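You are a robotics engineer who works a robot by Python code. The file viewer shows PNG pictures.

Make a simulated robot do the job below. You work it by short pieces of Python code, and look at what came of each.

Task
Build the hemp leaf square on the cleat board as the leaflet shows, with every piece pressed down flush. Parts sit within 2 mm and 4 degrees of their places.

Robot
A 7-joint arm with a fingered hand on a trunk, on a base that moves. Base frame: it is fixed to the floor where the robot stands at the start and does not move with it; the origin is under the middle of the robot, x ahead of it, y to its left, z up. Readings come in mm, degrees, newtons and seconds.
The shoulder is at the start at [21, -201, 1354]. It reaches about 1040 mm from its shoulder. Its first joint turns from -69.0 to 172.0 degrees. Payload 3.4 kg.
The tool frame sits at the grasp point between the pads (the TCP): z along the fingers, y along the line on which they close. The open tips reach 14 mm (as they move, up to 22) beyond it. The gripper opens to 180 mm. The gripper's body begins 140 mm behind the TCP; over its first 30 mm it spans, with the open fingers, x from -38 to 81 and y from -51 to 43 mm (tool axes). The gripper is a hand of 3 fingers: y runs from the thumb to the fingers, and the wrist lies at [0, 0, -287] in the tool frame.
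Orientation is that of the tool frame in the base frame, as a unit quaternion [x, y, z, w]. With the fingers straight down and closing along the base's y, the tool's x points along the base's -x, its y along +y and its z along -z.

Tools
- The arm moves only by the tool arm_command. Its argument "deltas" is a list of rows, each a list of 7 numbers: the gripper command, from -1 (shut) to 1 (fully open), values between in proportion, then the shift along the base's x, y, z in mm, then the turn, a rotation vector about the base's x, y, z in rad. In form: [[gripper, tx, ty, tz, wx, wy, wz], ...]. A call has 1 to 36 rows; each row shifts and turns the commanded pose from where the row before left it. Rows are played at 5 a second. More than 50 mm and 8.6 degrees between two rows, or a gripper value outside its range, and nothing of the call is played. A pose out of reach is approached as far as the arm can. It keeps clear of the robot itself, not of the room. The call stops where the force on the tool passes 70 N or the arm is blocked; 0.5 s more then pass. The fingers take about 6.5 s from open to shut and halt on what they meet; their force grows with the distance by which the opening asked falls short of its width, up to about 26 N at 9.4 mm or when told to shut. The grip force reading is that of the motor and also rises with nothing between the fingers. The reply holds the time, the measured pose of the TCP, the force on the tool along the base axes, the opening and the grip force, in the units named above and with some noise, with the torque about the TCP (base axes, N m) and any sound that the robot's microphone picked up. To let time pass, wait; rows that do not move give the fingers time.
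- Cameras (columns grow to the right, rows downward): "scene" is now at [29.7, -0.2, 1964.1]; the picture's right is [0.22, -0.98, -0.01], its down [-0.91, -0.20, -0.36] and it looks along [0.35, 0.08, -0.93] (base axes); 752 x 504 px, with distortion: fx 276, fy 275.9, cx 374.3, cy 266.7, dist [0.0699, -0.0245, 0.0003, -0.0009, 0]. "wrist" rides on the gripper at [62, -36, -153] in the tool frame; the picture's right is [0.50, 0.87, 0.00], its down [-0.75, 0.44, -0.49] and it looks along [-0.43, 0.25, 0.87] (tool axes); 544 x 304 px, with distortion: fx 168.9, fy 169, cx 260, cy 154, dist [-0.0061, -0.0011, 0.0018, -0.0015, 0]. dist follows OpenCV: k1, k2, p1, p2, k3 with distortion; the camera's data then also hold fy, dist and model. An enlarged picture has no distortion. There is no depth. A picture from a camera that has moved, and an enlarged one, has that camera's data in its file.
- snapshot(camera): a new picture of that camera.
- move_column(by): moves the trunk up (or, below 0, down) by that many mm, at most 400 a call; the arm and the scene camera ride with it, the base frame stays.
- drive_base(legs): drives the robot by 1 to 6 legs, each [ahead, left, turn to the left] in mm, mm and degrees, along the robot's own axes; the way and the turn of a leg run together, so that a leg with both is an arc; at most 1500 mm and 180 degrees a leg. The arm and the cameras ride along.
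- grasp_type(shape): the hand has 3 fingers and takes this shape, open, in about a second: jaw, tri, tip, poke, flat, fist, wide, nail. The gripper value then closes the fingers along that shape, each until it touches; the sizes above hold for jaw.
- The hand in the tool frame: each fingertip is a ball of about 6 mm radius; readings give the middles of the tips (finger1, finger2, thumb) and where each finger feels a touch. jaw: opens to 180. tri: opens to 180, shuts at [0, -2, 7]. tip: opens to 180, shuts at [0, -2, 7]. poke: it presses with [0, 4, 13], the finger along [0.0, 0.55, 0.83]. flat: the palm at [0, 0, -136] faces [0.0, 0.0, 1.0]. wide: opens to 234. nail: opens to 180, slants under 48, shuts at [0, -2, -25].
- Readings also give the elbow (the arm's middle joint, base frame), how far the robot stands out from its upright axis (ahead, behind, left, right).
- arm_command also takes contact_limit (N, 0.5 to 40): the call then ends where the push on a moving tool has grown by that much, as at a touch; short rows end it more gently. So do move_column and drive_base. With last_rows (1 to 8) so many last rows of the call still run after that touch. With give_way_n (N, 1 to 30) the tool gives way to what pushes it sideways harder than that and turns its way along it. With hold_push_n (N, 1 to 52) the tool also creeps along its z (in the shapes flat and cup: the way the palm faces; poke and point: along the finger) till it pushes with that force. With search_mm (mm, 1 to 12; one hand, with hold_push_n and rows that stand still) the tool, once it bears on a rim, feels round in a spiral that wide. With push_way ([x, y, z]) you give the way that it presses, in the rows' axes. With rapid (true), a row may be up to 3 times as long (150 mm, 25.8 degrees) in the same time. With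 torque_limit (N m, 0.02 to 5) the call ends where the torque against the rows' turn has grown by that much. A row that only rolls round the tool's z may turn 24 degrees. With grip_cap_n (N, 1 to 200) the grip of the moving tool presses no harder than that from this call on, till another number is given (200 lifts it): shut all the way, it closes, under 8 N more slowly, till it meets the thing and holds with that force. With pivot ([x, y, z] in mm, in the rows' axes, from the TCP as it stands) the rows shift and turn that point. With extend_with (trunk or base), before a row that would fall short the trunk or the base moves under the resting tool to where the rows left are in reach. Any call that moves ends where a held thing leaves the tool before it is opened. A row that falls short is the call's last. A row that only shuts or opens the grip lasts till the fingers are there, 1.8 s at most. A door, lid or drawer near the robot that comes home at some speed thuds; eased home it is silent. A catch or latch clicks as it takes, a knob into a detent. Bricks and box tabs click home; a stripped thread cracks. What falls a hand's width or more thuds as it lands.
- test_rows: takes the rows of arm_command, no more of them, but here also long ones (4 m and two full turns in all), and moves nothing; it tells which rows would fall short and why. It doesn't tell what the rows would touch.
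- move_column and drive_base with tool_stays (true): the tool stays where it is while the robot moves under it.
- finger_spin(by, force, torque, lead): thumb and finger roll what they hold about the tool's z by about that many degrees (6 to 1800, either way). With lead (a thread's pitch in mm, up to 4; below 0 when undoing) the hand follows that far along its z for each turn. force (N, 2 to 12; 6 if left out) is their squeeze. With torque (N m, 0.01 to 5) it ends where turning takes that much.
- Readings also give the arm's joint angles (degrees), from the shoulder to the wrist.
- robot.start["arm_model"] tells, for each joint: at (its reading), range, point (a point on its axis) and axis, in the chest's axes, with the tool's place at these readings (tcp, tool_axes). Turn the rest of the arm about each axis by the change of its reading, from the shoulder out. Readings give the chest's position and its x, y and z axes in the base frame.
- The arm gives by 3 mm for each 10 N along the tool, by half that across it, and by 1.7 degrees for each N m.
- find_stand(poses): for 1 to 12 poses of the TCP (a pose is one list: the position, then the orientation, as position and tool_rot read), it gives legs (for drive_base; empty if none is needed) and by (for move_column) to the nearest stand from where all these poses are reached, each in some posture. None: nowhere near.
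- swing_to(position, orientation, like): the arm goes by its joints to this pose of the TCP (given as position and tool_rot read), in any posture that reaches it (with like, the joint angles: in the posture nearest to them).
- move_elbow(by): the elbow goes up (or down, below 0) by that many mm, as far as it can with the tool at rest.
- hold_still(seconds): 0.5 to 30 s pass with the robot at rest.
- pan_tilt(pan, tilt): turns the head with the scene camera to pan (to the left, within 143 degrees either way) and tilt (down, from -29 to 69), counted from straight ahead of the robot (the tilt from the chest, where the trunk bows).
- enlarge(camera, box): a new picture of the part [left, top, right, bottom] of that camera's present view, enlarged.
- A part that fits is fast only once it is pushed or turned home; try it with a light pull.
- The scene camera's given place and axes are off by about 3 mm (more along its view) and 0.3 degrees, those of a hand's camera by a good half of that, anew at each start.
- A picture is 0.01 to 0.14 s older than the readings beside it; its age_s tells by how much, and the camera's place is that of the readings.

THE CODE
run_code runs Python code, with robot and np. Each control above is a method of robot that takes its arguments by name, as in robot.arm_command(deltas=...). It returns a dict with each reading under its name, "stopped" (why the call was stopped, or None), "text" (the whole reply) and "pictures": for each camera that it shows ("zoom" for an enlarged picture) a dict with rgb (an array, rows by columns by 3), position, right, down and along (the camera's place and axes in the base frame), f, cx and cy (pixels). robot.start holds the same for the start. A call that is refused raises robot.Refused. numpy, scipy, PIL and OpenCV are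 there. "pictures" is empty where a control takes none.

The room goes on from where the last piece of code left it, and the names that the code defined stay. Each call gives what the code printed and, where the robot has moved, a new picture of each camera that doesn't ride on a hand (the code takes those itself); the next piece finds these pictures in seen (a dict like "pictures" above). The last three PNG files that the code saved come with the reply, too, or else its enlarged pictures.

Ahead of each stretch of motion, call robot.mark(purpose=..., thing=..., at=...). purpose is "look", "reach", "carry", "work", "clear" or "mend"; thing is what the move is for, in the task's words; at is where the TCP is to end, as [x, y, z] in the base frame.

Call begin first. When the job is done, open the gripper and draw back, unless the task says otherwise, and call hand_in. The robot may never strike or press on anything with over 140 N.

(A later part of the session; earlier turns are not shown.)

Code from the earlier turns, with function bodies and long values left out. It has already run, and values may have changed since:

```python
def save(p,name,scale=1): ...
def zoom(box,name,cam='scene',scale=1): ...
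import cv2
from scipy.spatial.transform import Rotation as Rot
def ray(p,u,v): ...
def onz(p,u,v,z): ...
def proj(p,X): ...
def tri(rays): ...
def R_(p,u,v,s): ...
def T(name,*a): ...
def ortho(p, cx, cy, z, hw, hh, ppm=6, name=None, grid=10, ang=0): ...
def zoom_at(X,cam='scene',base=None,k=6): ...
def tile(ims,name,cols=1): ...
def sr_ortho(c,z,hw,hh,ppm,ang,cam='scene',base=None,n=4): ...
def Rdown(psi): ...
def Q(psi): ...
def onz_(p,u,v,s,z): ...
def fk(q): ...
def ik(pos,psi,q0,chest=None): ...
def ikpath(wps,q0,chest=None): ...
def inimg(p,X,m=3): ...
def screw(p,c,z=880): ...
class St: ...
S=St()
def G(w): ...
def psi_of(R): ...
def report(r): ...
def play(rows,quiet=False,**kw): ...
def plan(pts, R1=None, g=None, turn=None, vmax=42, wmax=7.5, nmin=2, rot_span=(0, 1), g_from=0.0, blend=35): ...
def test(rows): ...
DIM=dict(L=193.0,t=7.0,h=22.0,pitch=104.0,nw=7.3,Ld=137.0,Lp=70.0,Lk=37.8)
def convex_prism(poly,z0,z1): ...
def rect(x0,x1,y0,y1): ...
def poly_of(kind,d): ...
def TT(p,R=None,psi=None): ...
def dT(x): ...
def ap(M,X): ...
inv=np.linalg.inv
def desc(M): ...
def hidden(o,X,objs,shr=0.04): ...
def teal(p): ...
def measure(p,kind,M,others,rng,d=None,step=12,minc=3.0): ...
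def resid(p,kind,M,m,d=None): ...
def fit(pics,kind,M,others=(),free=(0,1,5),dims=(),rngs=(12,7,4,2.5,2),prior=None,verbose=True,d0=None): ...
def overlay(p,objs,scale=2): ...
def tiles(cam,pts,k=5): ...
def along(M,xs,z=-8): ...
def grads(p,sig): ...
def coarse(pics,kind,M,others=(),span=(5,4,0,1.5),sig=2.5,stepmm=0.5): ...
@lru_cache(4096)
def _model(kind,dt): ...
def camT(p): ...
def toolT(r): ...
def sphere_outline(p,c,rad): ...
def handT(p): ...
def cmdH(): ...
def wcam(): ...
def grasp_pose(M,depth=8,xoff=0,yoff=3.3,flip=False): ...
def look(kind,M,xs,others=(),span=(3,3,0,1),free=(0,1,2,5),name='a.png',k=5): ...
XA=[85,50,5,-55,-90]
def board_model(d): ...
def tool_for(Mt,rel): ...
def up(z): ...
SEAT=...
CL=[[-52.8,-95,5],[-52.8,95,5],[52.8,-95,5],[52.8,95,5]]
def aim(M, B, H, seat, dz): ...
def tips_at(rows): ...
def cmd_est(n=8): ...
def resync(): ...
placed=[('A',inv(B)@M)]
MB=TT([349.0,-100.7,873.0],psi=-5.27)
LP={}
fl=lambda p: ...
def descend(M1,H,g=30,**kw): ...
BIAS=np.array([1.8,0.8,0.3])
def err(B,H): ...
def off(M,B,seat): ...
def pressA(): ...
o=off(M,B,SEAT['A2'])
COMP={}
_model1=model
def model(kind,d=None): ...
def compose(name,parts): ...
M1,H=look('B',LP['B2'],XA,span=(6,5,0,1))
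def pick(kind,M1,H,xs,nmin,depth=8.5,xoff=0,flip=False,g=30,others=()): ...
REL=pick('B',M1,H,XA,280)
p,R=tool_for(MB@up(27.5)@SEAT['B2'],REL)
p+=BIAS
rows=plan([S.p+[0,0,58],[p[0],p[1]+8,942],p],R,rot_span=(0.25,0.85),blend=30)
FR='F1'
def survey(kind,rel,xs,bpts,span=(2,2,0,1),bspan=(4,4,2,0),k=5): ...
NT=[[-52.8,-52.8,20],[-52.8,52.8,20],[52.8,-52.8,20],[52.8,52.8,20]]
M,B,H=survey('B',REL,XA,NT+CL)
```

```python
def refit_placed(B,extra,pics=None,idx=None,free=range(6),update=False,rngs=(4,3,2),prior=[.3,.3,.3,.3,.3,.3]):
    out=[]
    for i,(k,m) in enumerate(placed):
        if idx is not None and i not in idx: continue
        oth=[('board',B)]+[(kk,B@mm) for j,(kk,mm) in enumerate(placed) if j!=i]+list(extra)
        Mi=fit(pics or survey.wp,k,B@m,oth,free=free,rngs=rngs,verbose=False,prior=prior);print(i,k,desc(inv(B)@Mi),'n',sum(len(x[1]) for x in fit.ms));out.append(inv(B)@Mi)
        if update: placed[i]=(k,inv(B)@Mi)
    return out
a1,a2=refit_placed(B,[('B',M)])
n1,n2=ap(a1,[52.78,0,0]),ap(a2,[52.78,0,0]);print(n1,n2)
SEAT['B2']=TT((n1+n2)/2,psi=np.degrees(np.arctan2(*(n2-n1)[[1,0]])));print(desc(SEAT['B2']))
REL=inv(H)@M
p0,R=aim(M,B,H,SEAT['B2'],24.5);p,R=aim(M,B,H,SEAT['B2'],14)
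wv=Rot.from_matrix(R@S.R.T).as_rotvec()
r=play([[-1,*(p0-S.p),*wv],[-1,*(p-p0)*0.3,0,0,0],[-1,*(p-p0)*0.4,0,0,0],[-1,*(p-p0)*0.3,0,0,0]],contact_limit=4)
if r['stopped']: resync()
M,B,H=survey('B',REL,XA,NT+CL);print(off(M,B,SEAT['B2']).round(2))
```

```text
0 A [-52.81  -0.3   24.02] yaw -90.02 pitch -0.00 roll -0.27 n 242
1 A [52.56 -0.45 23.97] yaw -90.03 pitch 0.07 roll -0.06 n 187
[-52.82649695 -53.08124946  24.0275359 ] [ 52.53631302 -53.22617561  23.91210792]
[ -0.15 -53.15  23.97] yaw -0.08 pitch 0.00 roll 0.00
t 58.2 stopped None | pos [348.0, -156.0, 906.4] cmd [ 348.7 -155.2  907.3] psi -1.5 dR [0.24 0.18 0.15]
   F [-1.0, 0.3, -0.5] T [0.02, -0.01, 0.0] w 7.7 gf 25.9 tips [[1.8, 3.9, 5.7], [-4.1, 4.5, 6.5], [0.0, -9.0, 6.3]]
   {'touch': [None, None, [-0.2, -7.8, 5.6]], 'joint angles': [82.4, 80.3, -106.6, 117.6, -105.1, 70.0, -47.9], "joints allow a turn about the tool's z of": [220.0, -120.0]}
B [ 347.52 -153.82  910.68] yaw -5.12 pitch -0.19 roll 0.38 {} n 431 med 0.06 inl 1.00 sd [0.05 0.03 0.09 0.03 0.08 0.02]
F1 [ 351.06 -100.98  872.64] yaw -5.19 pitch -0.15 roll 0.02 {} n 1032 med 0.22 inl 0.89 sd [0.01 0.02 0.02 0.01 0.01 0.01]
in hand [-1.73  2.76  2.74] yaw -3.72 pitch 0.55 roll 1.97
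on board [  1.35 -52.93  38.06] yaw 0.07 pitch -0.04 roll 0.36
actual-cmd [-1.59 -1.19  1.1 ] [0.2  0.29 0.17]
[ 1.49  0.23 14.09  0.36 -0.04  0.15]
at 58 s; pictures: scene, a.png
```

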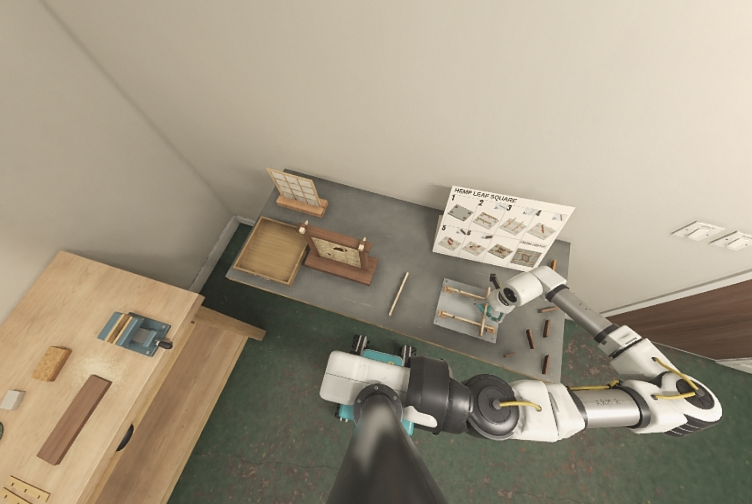

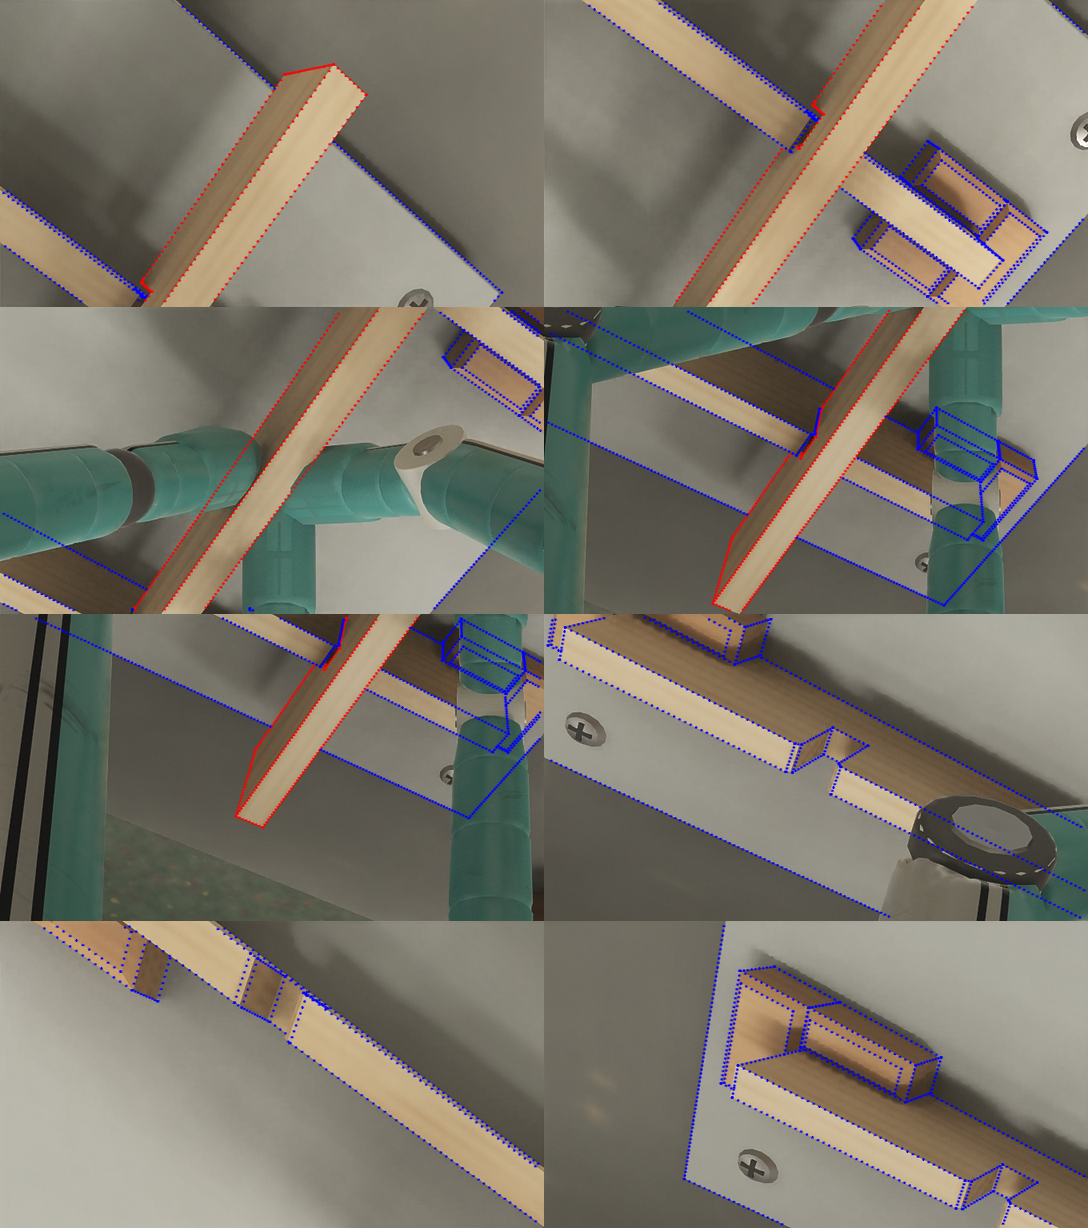

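```python
def nudge(M,B,H,seat,dz,gain=0.75,**kw):
    p,R=aim(M,B,H,seat,dz);d=p-S.p;d[:2]*=gain;wv=Rot.from_matrix(R@S.R.T).as_rotvec()*gain
    return [S.g,*d,*wv]
r=play([nudge(M,B,H,SEAT['B2'],12.3,0.8)],quiet=True)
M,B,H=survey('B',REL,XA,NT+CL);o=off(M,B,SEAT['B2']);print(o.round(2))
if abs(o[:2]).max()<0.7:
    robot.mark(purpose='work',thing='press first cross strip flush',at=fl(S.p-[0,0,12.3]))
    r=play([nudge(M,B,H,SEAT['B2'],10.5,0.6)]+[[-1,0,0,-2.5,0,0,0]]*4+[[-1,0,0,-2,0,0,0]]*3,contact_limit=16)
    if r['stopped']: resync()
    M,B,H=survey('B',REL,XA,NT+CL,span=(2,2,2,1));o=off(M,B,SEAT['B2']);print(o.round(2))
```

```text
B [ 345.75 -154.31  909.72] yaw -5.25 pitch -0.40 roll -0.18 {} n 430 med 0.05 inl 0.99 sd [0.08 0.03 0.11 0.04 0.1  0.03]
F1 [ 350.61 -101.79  873.71] yaw -5.34 pitch -0.13 roll -0.18 {} n 981 med 0.24 inl 0.88 sd [0.01 0.01 0.02 0.01 0.01 0.01]
in hand [-1.84  2.79  2.87] yaw -3.75 pitch 0.43 roll 1.96
on board [  0.13 -52.86  35.84] yaw 0.08 pitch -0.27 roll -0.00
actual-cmd [-1.47 -0.97  0.55] [0.12 0.15 0.32]
[ 0.28  0.3  11.87 -0.   -0.27  0.16]
t 61.1 stopped None | pos [347.8, -155.9, 892.8] cmd [ 347.3 -155.5  888.2] psi -1.8 dR [ 0.17 -0.27  0.03]
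   F [-0.7, -0.8, 9.9] T [-0.01, 0.0, 0.02] w 8.1 gf 26.5 tips [[1.8, 3.9, 5.7], [-4.1, 4.5, 6.5], [0.0, -9.0, 6.3]]
   {'touch': [None, None, [-0.4, -6.7, 6.0]], 'joint angles': [80.6, 79.3, -107.0, 116.6, -106.6, 68.3, -46.7], "joints allow a turn about the tool's z of": [220.0, -120.0]}
B [ 345.36 -153.99  896.77] yaw -5.34 pitch -0.23 roll -0.12 {} n 406 med 0.05 inl 1.00 sd [0.07 0.03 0.11 0.03 0.09 0.03]
F1 [ 350.51 -101.09  872.54] yaw -5.37 pitch 0.15 roll 0.09 {} n 815 med 0.14 inl 0.84 sd [0.01 0.01 0.02 0.01 0.01 0.01]
in hand [-1.89  2.61  3.89] yaw -3.32 pitch 0.61 roll 1.82
on board [ -0.24 -53.11  24.31] yaw 0.03 pitch -0.39 roll -0.22
actual-cmd [-1.61 -0.9   5.4 ] [ 0.01 -0.31 -0.06]
[-0.1   0.04  0.34 -0.22 -0.39  0.11]
at 61 s; pictures: scene, a.png
```

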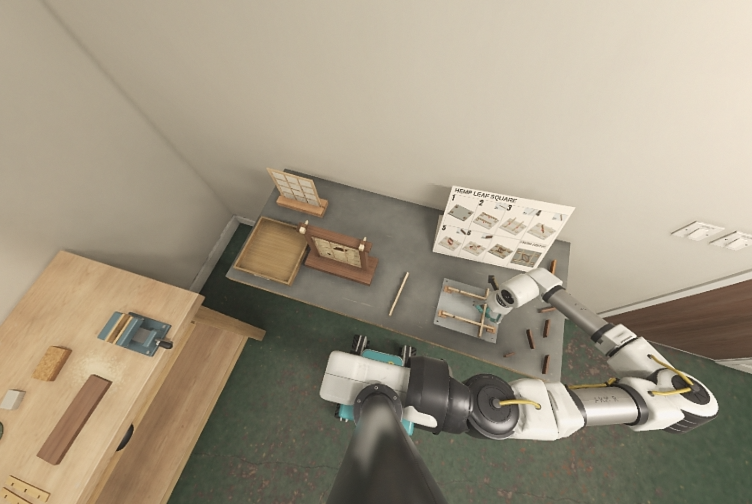

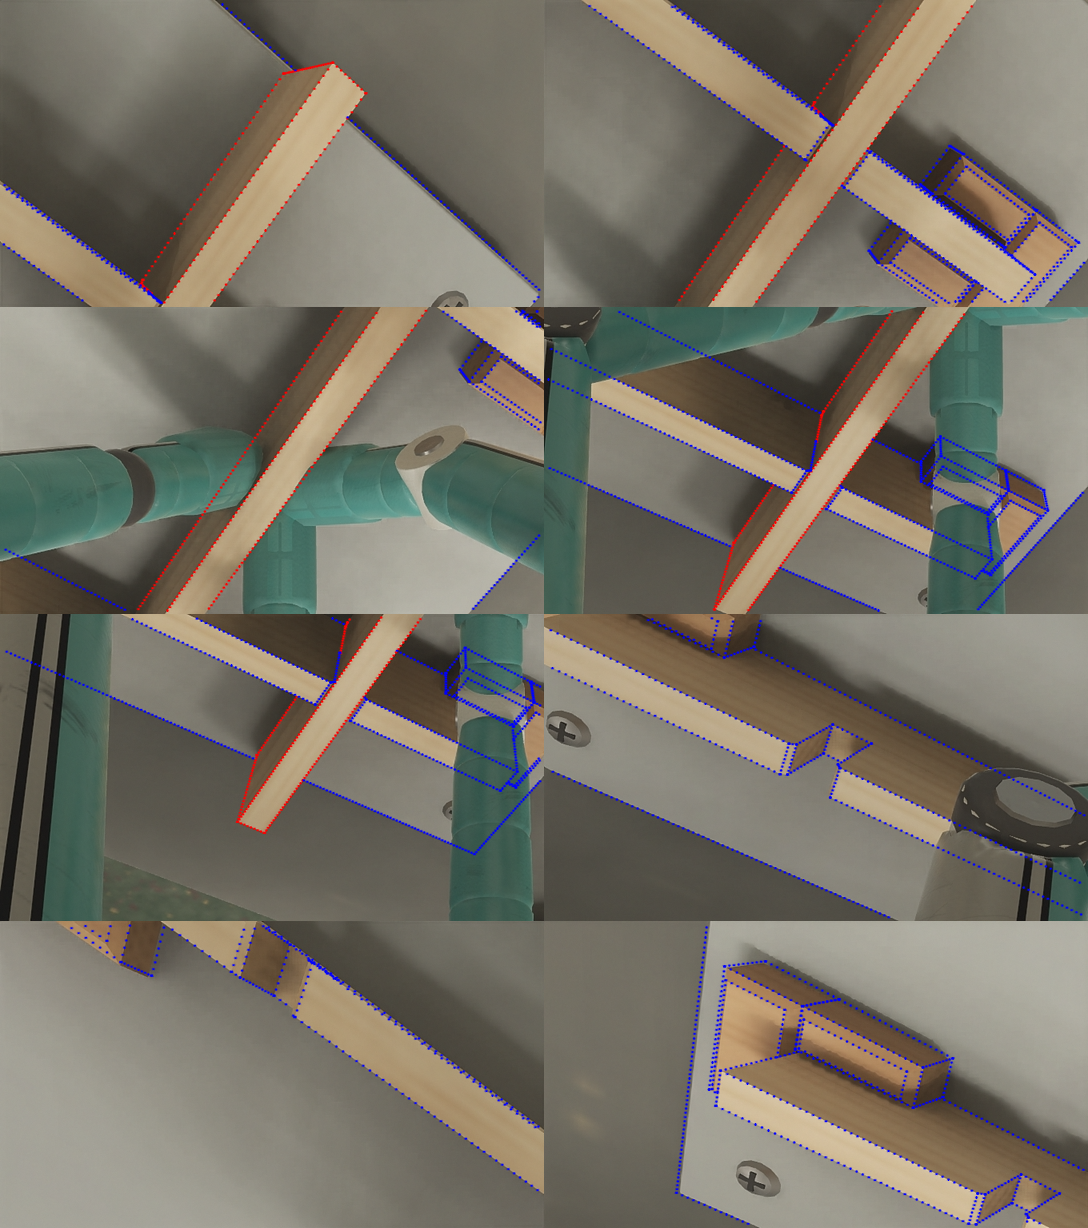

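```python
r=play([[-1,0,0,-1.6,0,0,0]]*3,contact_limit=12)
if r['stopped']: resync()
M,B,H=survey('B',inv(H)@M,XA,NT+CL,span=(1,1,1,0.5))
def board_only(B,extra,pics=None):
    return fit(pics or survey.wp,'board',B,list(extra)+[(k,B@m) for k,m in placed],free=range(6),rngs=(6,5,4,3,2))
B=board_only(B,[('B',M)]);print(desc(inv(B)@M));a1,a2=refit_placed(B,[('B',M)])
w=wcam();tile([cv2.resize(zoom_at(ap(B,x),'wrist',w,k=12)['rgb'],None,fx=2,fy=2,interpolation=cv2.INTER_CUBIC) for x in ([-52.8,-52.8,20],[52.8,-52.8,20])],'b.png')
sp=tiles('scene',[[340,-100,880]],6);save(sp[0],'c.png',1.5)
```

```text
t 62.2 stopped None | pos [348.3, -155.8, 890.7] cmd [ 347.3 -155.5  883.4] psi -1.8 dR [ 0.16 -0.39  0.03]
   F [-0.7, -0.9, 18.5] T [-0.01, 0.04, 0.05] w 8.8 gf 25.7 tips [[1.1, 5.1, 6.5], [-5.0, 5.1, 5.8], [-0.4, -8.2, 5.2]]
   {'touch': [None, None, [0.1, -5.8, 5.1]], 'joint angles': [80.3, 79.1, -107.0, 116.4, -106.8, 67.9, -46.7], "joints allow a turn about the tool's z of": [220.0, -120.0]}
B [ 346.56 -154.75  896.62] yaw -5.32 pitch -0.23 roll -0.05 {} n 410 med 0.06 inl 1.00 sd [0.08 0.03 0.11 0.03 0.1  0.03]
F1 [ 351.64 -101.8   872.54] yaw -5.33 pitch 0.08 roll 0.11 {} n 805 med 0.12 inl 0.86 sd [0.01 0.01 0.01 0.01 0.01 0.01]
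in hand [-1.93  1.78  5.69] yaw -3.35 pitch 0.75 roll 1.86
on board [ -0.18 -53.14  24.19] yaw 0.01 pitch -0.31 roll -0.16
actual-cmd [-1.44 -0.18  8.25] [ 0.02 -0.38 -0.05]
board [ 351.25 -101.62  872.42] yaw -5.30 pitch -0.17 roll -0.04 {} n 517 med 0.14 inl 0.94 sd [0.01 0.02 0.01 0.01 0.01 0.  ]
[  0.31 -53.35  24.17] yaw -0.02 pitch -0.06 roll -0.01
0 A [-52.45  -0.41  24.14] yaw -90.01 pitch 0.03 roll -0.32 n 328
1 A [53.09 -0.55 23.98] yaw -90.04 pitch 0.10 roll -0.08 n 241
at 62 s; pictures: scene, a.png, b.png, c.png
```

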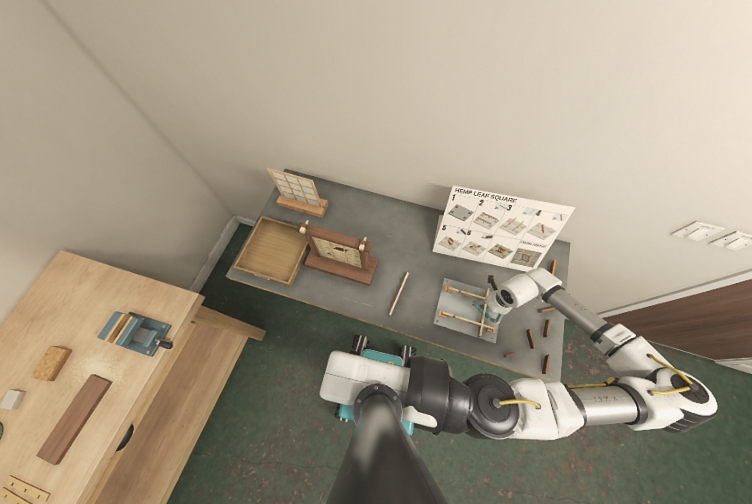

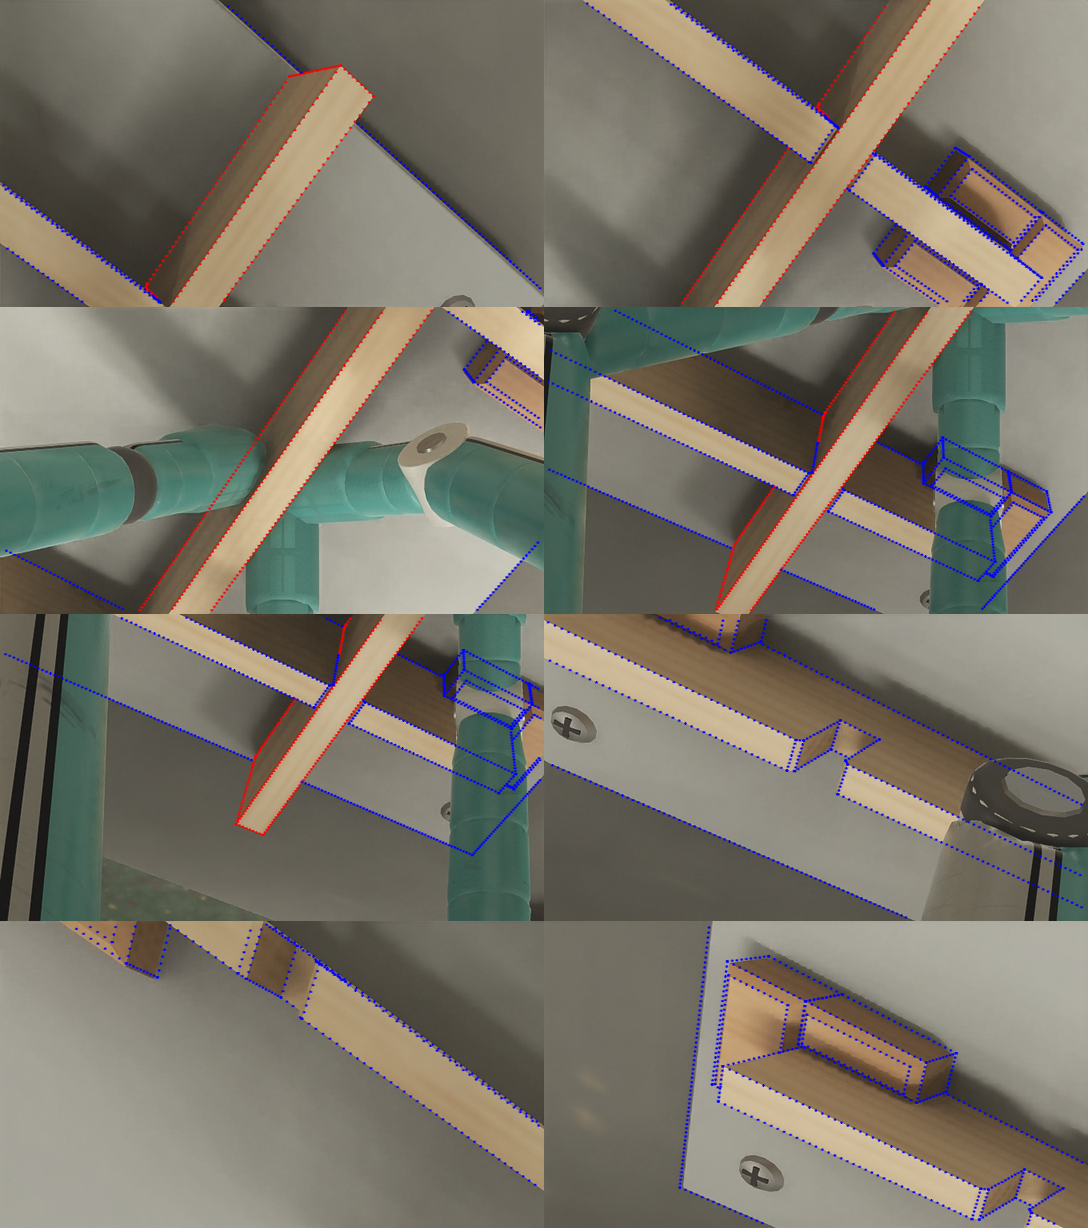

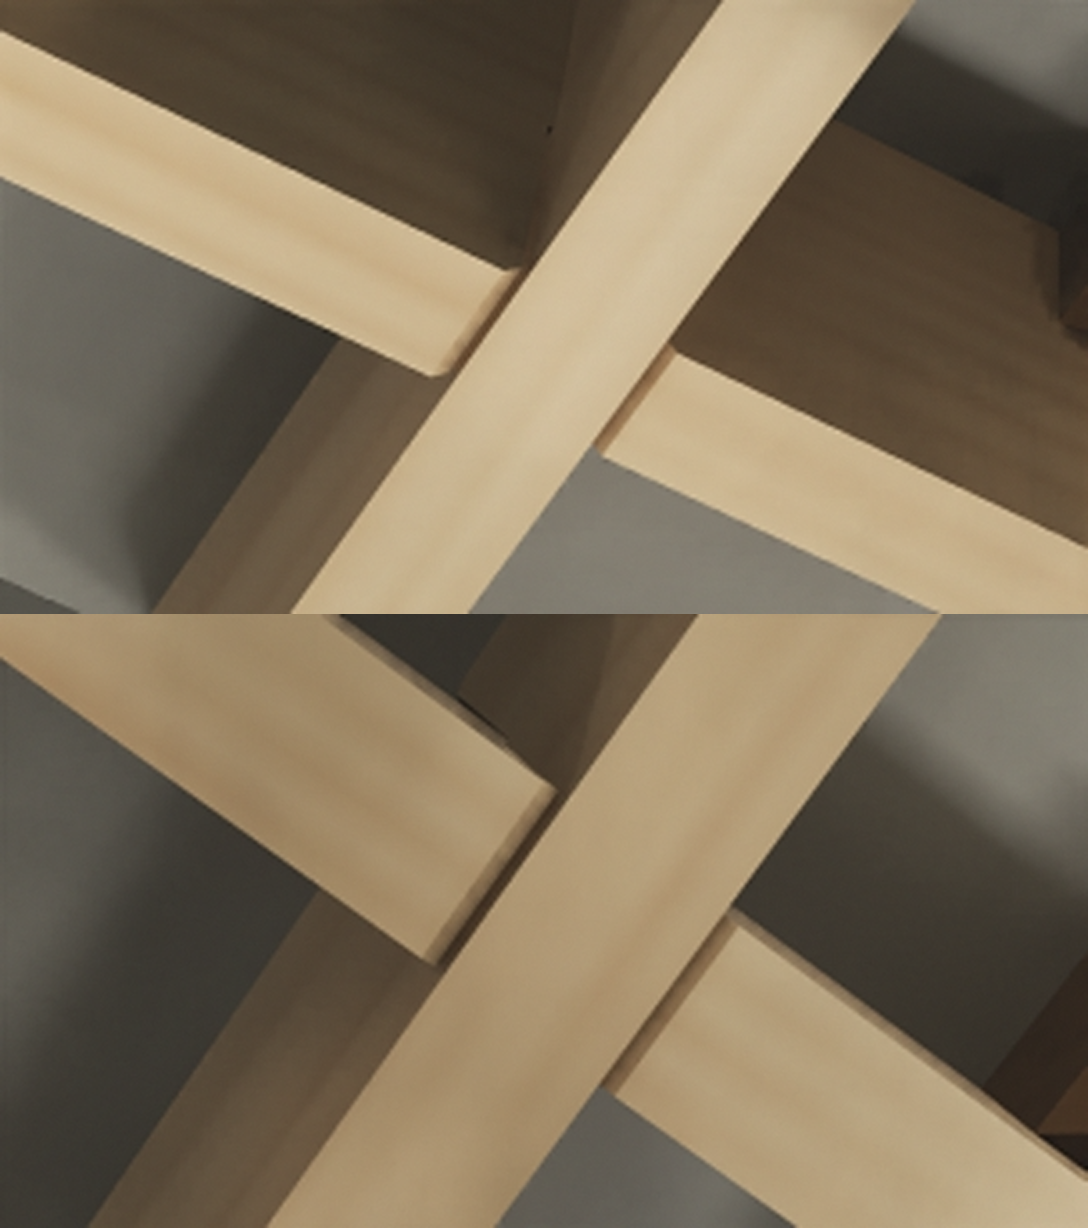

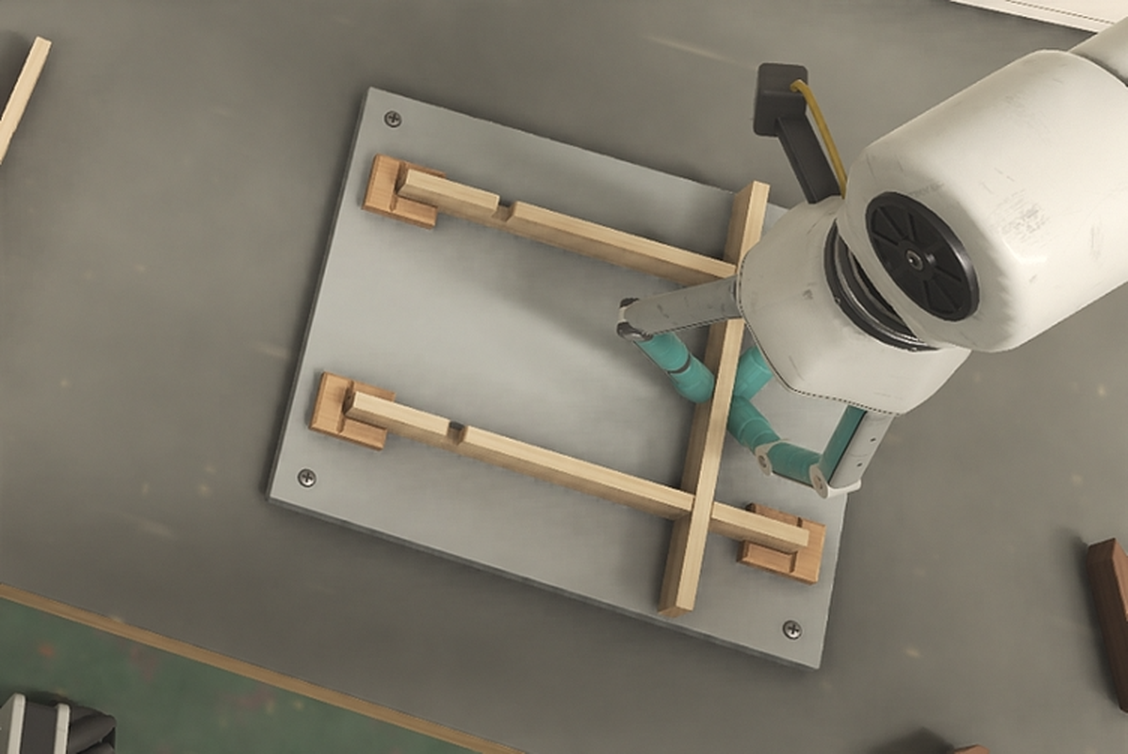

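```python
hp=DIM['pitch']/2
SEAT.update(A1=TT([-hp,0,24],psi=-90),A2=TT([hp,0,24],psi=-90),B1=TT([0,hp,24]),B2=TT([0,-hp,24]))
placed=[('A',SEAT['A1']),('A',SEAT['A2']),('B',SEAT['B2'])]
def newframe(name):
    global FR
    compose(name,placed);COMP[name]=(COMP[name][0],COMP[name][1]+model('board')[1][1:]);FR=name
newframe('F2')
MB=MB@TT([0.3,-0.45,0]);BIAS=np.array([2.0,1.2,-0.6])
def release(name,lift=5,w=34):
    robot.mark(purpose='clear',thing=name,at=fl(S.p+[0,0,45]))
    return play([[-1,0,0,lift,0,0,0],[G(w),0,0,0,0,0,0]],quiet=True)
release('first cross strip',8)
p,R=grasp_pose(LP['B1'],yoff=2.8);p+=BIAS
rows=plan([S.p+[0,0,45],p+[0,0,52],p+[0,0,26]],R,G(36),rot_span=(0.25,0.9))
robot.mark(purpose='reach',thing='second cross strip',at=fl(p))
r=play(rows)
M1,H=look('B',LP['B1'],XA,span=(6,5,0,1))
```

```text
t 67.4 stopped None | pos [351.0, 179.2, 909.1] cmd [350.4 179.5 909.9] psi -11.4 dR [0.01 0.11 0.39]
   F [-0.8, -0.3, -0.5] T [-0.01, 0.02, 0.01] w 35.7 gf 0.1 tips [[20.9, 12.2, 6.7], [-20.9, 12.0, 8.4], [0.2, -24.7, 6.8]]
   {'joint angles': [77.9, 29.4, -100.5, 113.3, -106.7, 79.6, 7.9], "joints allow a turn about the tool's z of": [170.0, -180.0]}
B [351.12 180.05 884.32] yaw -11.78 pitch 0.00 roll 0.00 {} n 371 med 0.06 inl 1.00 sd [0.03 0.02 0.12 0.01]
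hand [350.69 177.32 909.27] yaw -11.52 pitch 0.19 roll -0.08
rel [ -0.04   2.8  -24.94] yaw -0.26 pitch -0.19 roll 0.09
at 67 s; pictures: scene, a.png
```

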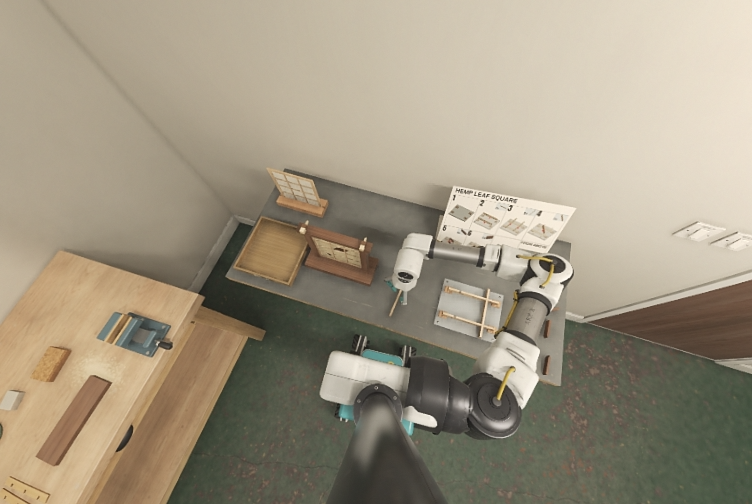

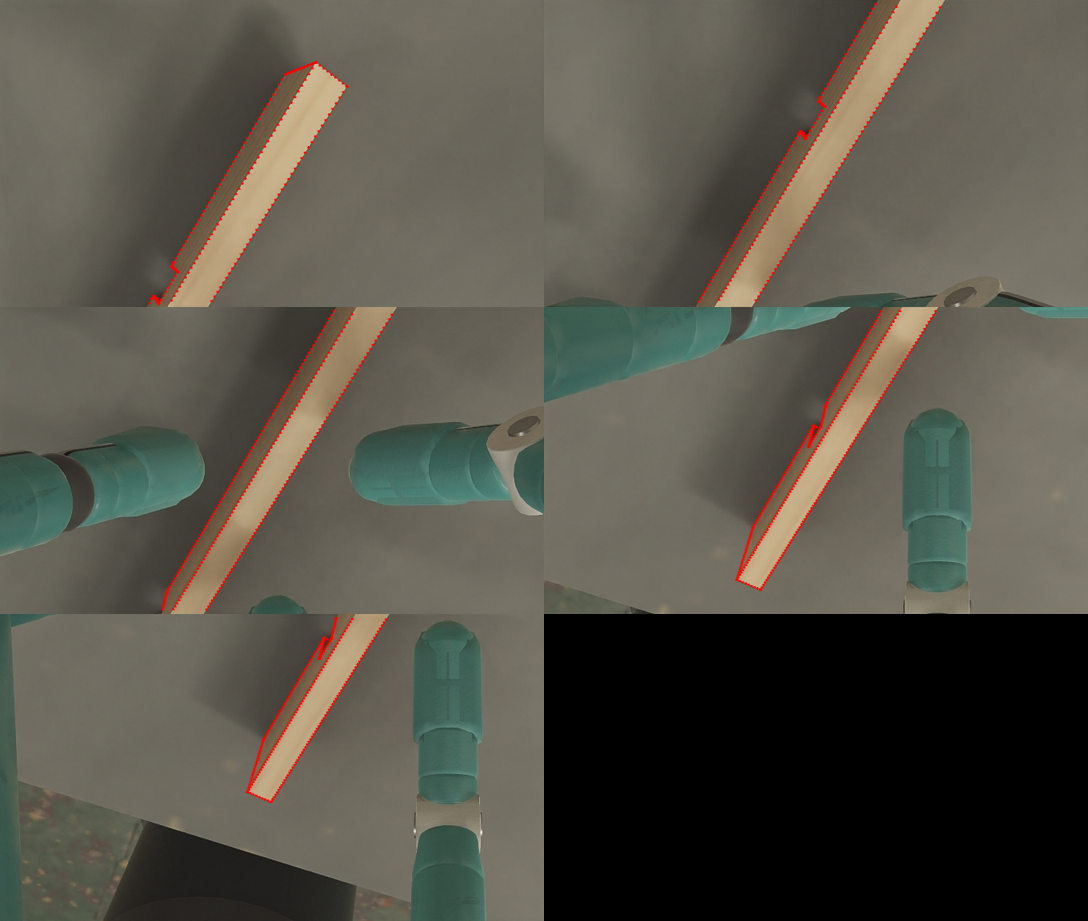

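```python
REL=pick('B',M1,H,XA,280)
assert abs(psi_of(REL))<6 and S.r['width']>5
p,R=tool_for(MB@up(27)@SEAT['B1'],REL);p+=BIAS
rows=plan([S.p+[0,0,55],[p[0],p[1]+8,940],p],R,rot_span=(0.25,0.85),blend=30)
robot.mark(purpose='carry',thing='second cross strip',at=fl(p-[0,0,27]))
r=play(rows)
M,B,H=survey('B',REL,XA,NT+CL,span=(2,2,0,2));print(off(M,B,SEAT['B1']).round(2))
```

```text
B [350.13 181.1  884.34] yaw -11.71 pitch 0.00 roll 0.00 {} n 390 med 0.07 inl 1.00 sd [0.02 0.01 0.06 0.  ]
hand [349.03 178.23 884.27] yaw -11.97 pitch 0.37 roll -0.09
rel [0.47 3.03 0.08] yaw 0.26 pitch -0.37 roll 0.09
t 70.3 stopped None | pos [351.0, 179.2, 883.0] cmd [350.3 179.5 884. ] psi -11.9 dR [0.02 0.23 0.08]
   F [0.9, 0.8, 0.4] T [0.03, -0.01, 0.01] w 6.6 gf 26.0 tips [[5.1, 5.0, 6.7], [-0.6, 6.2, 5.7], [0.4, -8.9, 6.0]]
   {'mean force': [-0.18, -0.02, 0.0], 'touch': [None, None, [0.0, -5.1, 6.1]], 'joint angles': [76.4, 28.9, -102.6, 111.6, -108.7, 77.1, 8.2], "joints allow a turn about the tool's z of": [190.0, -180.0]}
B [352.41 179.04 873.81] yaw -5.32 pitch -15.06 roll -0.80 {} n 128 med 0.43 inl 0.65 sd [0.36 0.26 1.33 0.25 1.4  0.27]
held [  3.08   1.6  -10.3 ] yaw 6.63 pitch -15.41 roll -0.75
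Traceback (most recent call last):
  File "code48", line 3, in <module>
    assert abs(psi_of(REL))<6 and S.r['width']>5
           ^^^^^^^^^^^^^^^^^^^^^^^^^^^^^^^^^^^^^
AssertionError
at 70 s; pictures: scene, b.png
```

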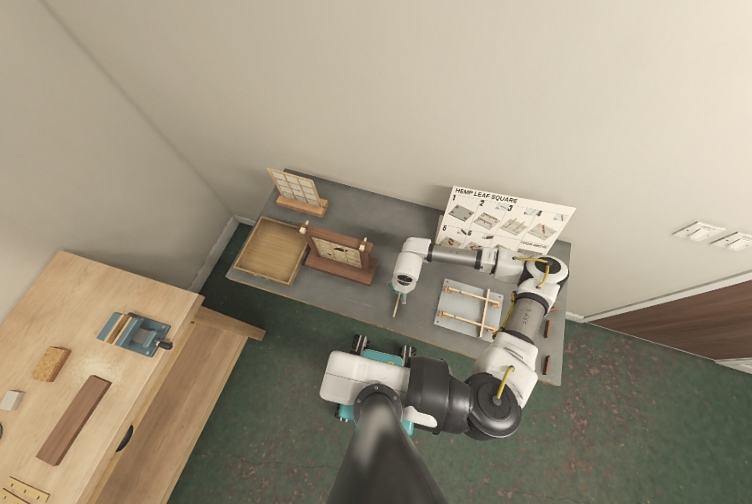

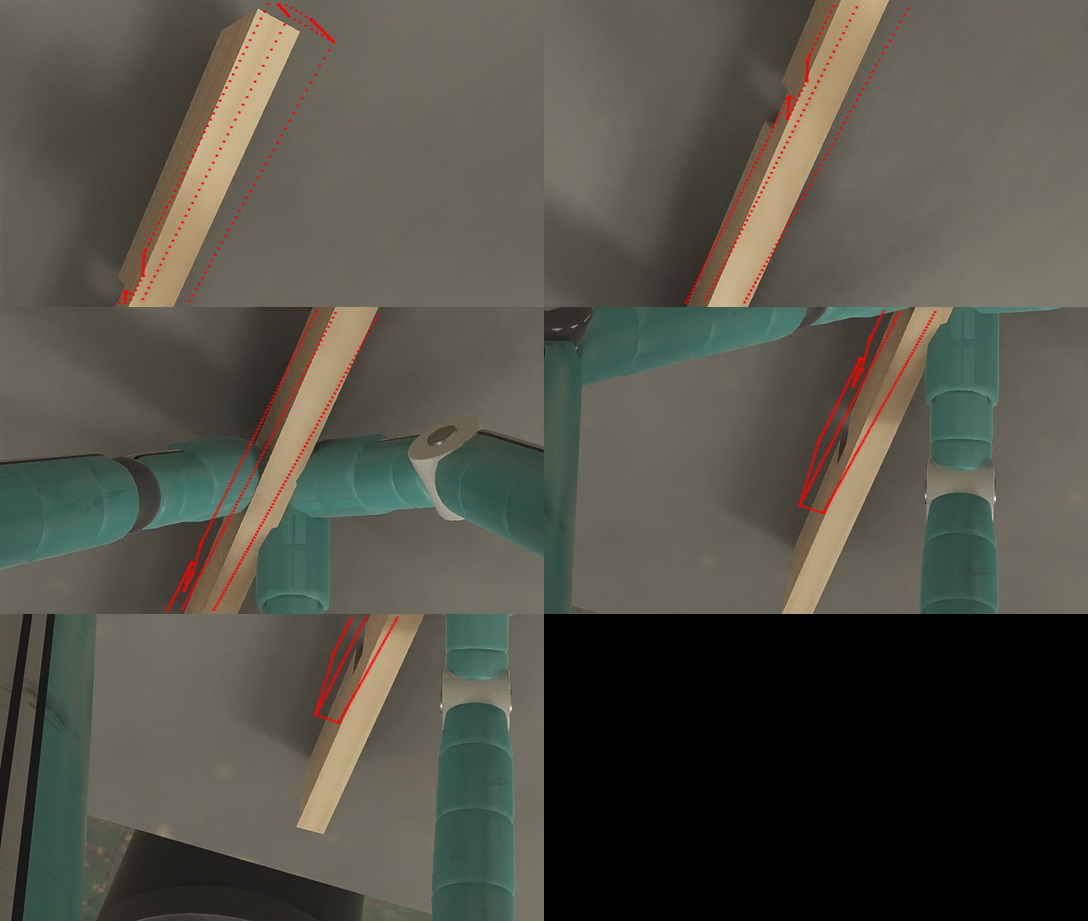

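```python
def held(kind,rel,xs,yspan=14):
    H2=handT(wcam());M1=H2@rel
    wp=tiles('wrist',along(M1,xs))
    M1=coarse(wp,kind,M1,span=(3,3,0,yspan),stepmm=0.7)
    wp=tiles('wrist',along(M1,xs))
    M1=coarse(wp,kind,M1,span=(3,1.5,2,1))
    M1=fit(wp,kind,M1,free=range(6),rngs=(8,8,6,4,3,2),prior=[.1,.1,.3,.3,.3,.1])
    tile([overlay(p,[(kind,M1)],1 if len(wp)>2 else 2) for p in wp],'b.png',2 if len(wp)>2 else 1)
    rel=inv(H2)@M1;print('held',desc(rel));held.wp=wp;return rel
REL=held('B',TT([0.5,2.5,2]),XA)
```

```text
B [350.79 179.27 886.4 ] yaw -3.91 pitch -0.59 roll 1.55 {} n 341 med 0.05 inl 1.00 sd [0.06 0.03 0.13 0.03 0.11 0.02]
held [1.38 1.48 2.28] yaw 8.05 pitch -0.94 roll 1.59
at 70 s; pictures: b.png
```

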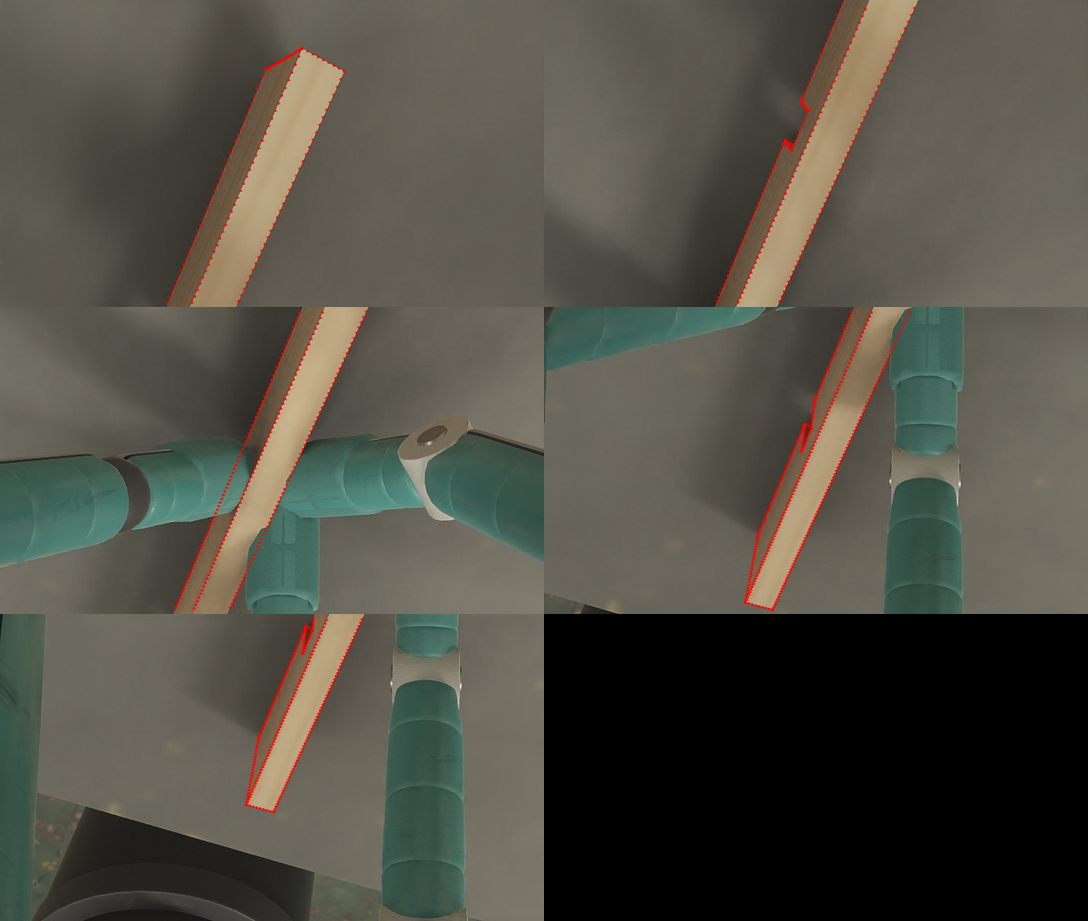

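```python
p,R=tool_for(MB@up(28)@SEAT['B1'],REL);p+=BIAS
rows=plan([S.p+[0,0,55],[p[0],p[1]+8,940],p],R,rot_span=(0.25,0.85),blend=30)
robot.mark(purpose='carry',thing='second cross strip',at=fl(p-[0,0,28]))
r=play(rows)
REL=held('B',REL,XA,6)
M,B,H=survey('B',REL,XA,NT+CL,span=None);print(off(M,B,SEAT['B1']).round(2))
```

```text
t 73.1 stopped None | pos [355.6, -48.6, 921.9] cmd [354.4 -48.6 922.2] psi -13.1 dR [-0.11 -0.09  0.23]
   F [0.0, -0.2, -0.1] T [0.03, -0.02, 0.02] w 6.6 gf 26.0 tips [[6.4, 5.0, 6.5], [-0.6, 6.2, 5.7], [0.4, -8.9, 6.0]]
   {'touch': [None, None, [-0.2, -4.7, 5.1]], 'joint angles': [82.0, 65.3, -103.8, 120.8, -104.5, 75.6, -18.8], "joints allow a turn about the tool's z of": [190.0, -150.0]}
B [356.28 -48.21 925.38] yaw -4.55 pitch 0.03 roll 0.07 {} n 338 med 0.04 inl 1.00 sd [0.05 0.02 0.12 0.03 0.09 0.02]
held [1.44 1.43 2.2 ] yaw 8.68 pitch -0.84 roll 1.66
B [356.3  -48.22 925.35] yaw -4.55 pitch 0.04 roll 0.08 {} n 439 med 0.04 inl 1.00 sd [0.04 0.02 0.1  0.03 0.08 0.02]
F2 [ 350.69 -100.5   873.64] yaw -5.40 pitch -0.06 roll -0.03 {} n 630 med 0.08 inl 0.98 sd [0.01 0.03 0.03 0.02 0.02 0.01]
in hand [1.45 1.43 2.18] yaw 8.68 pitch -0.84 roll 1.66
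on board [ 0.72 52.55 51.73] yaw 0.84 pitch 0.09 roll 0.11
actual-cmd [-1.35 -1.43  0.43] [ 0.02 -0.04  0.21]
[ 0.72 -0.22 27.73  0.11  0.09  0.84]
at 73 s; pictures: scene, b.png, a.png
```

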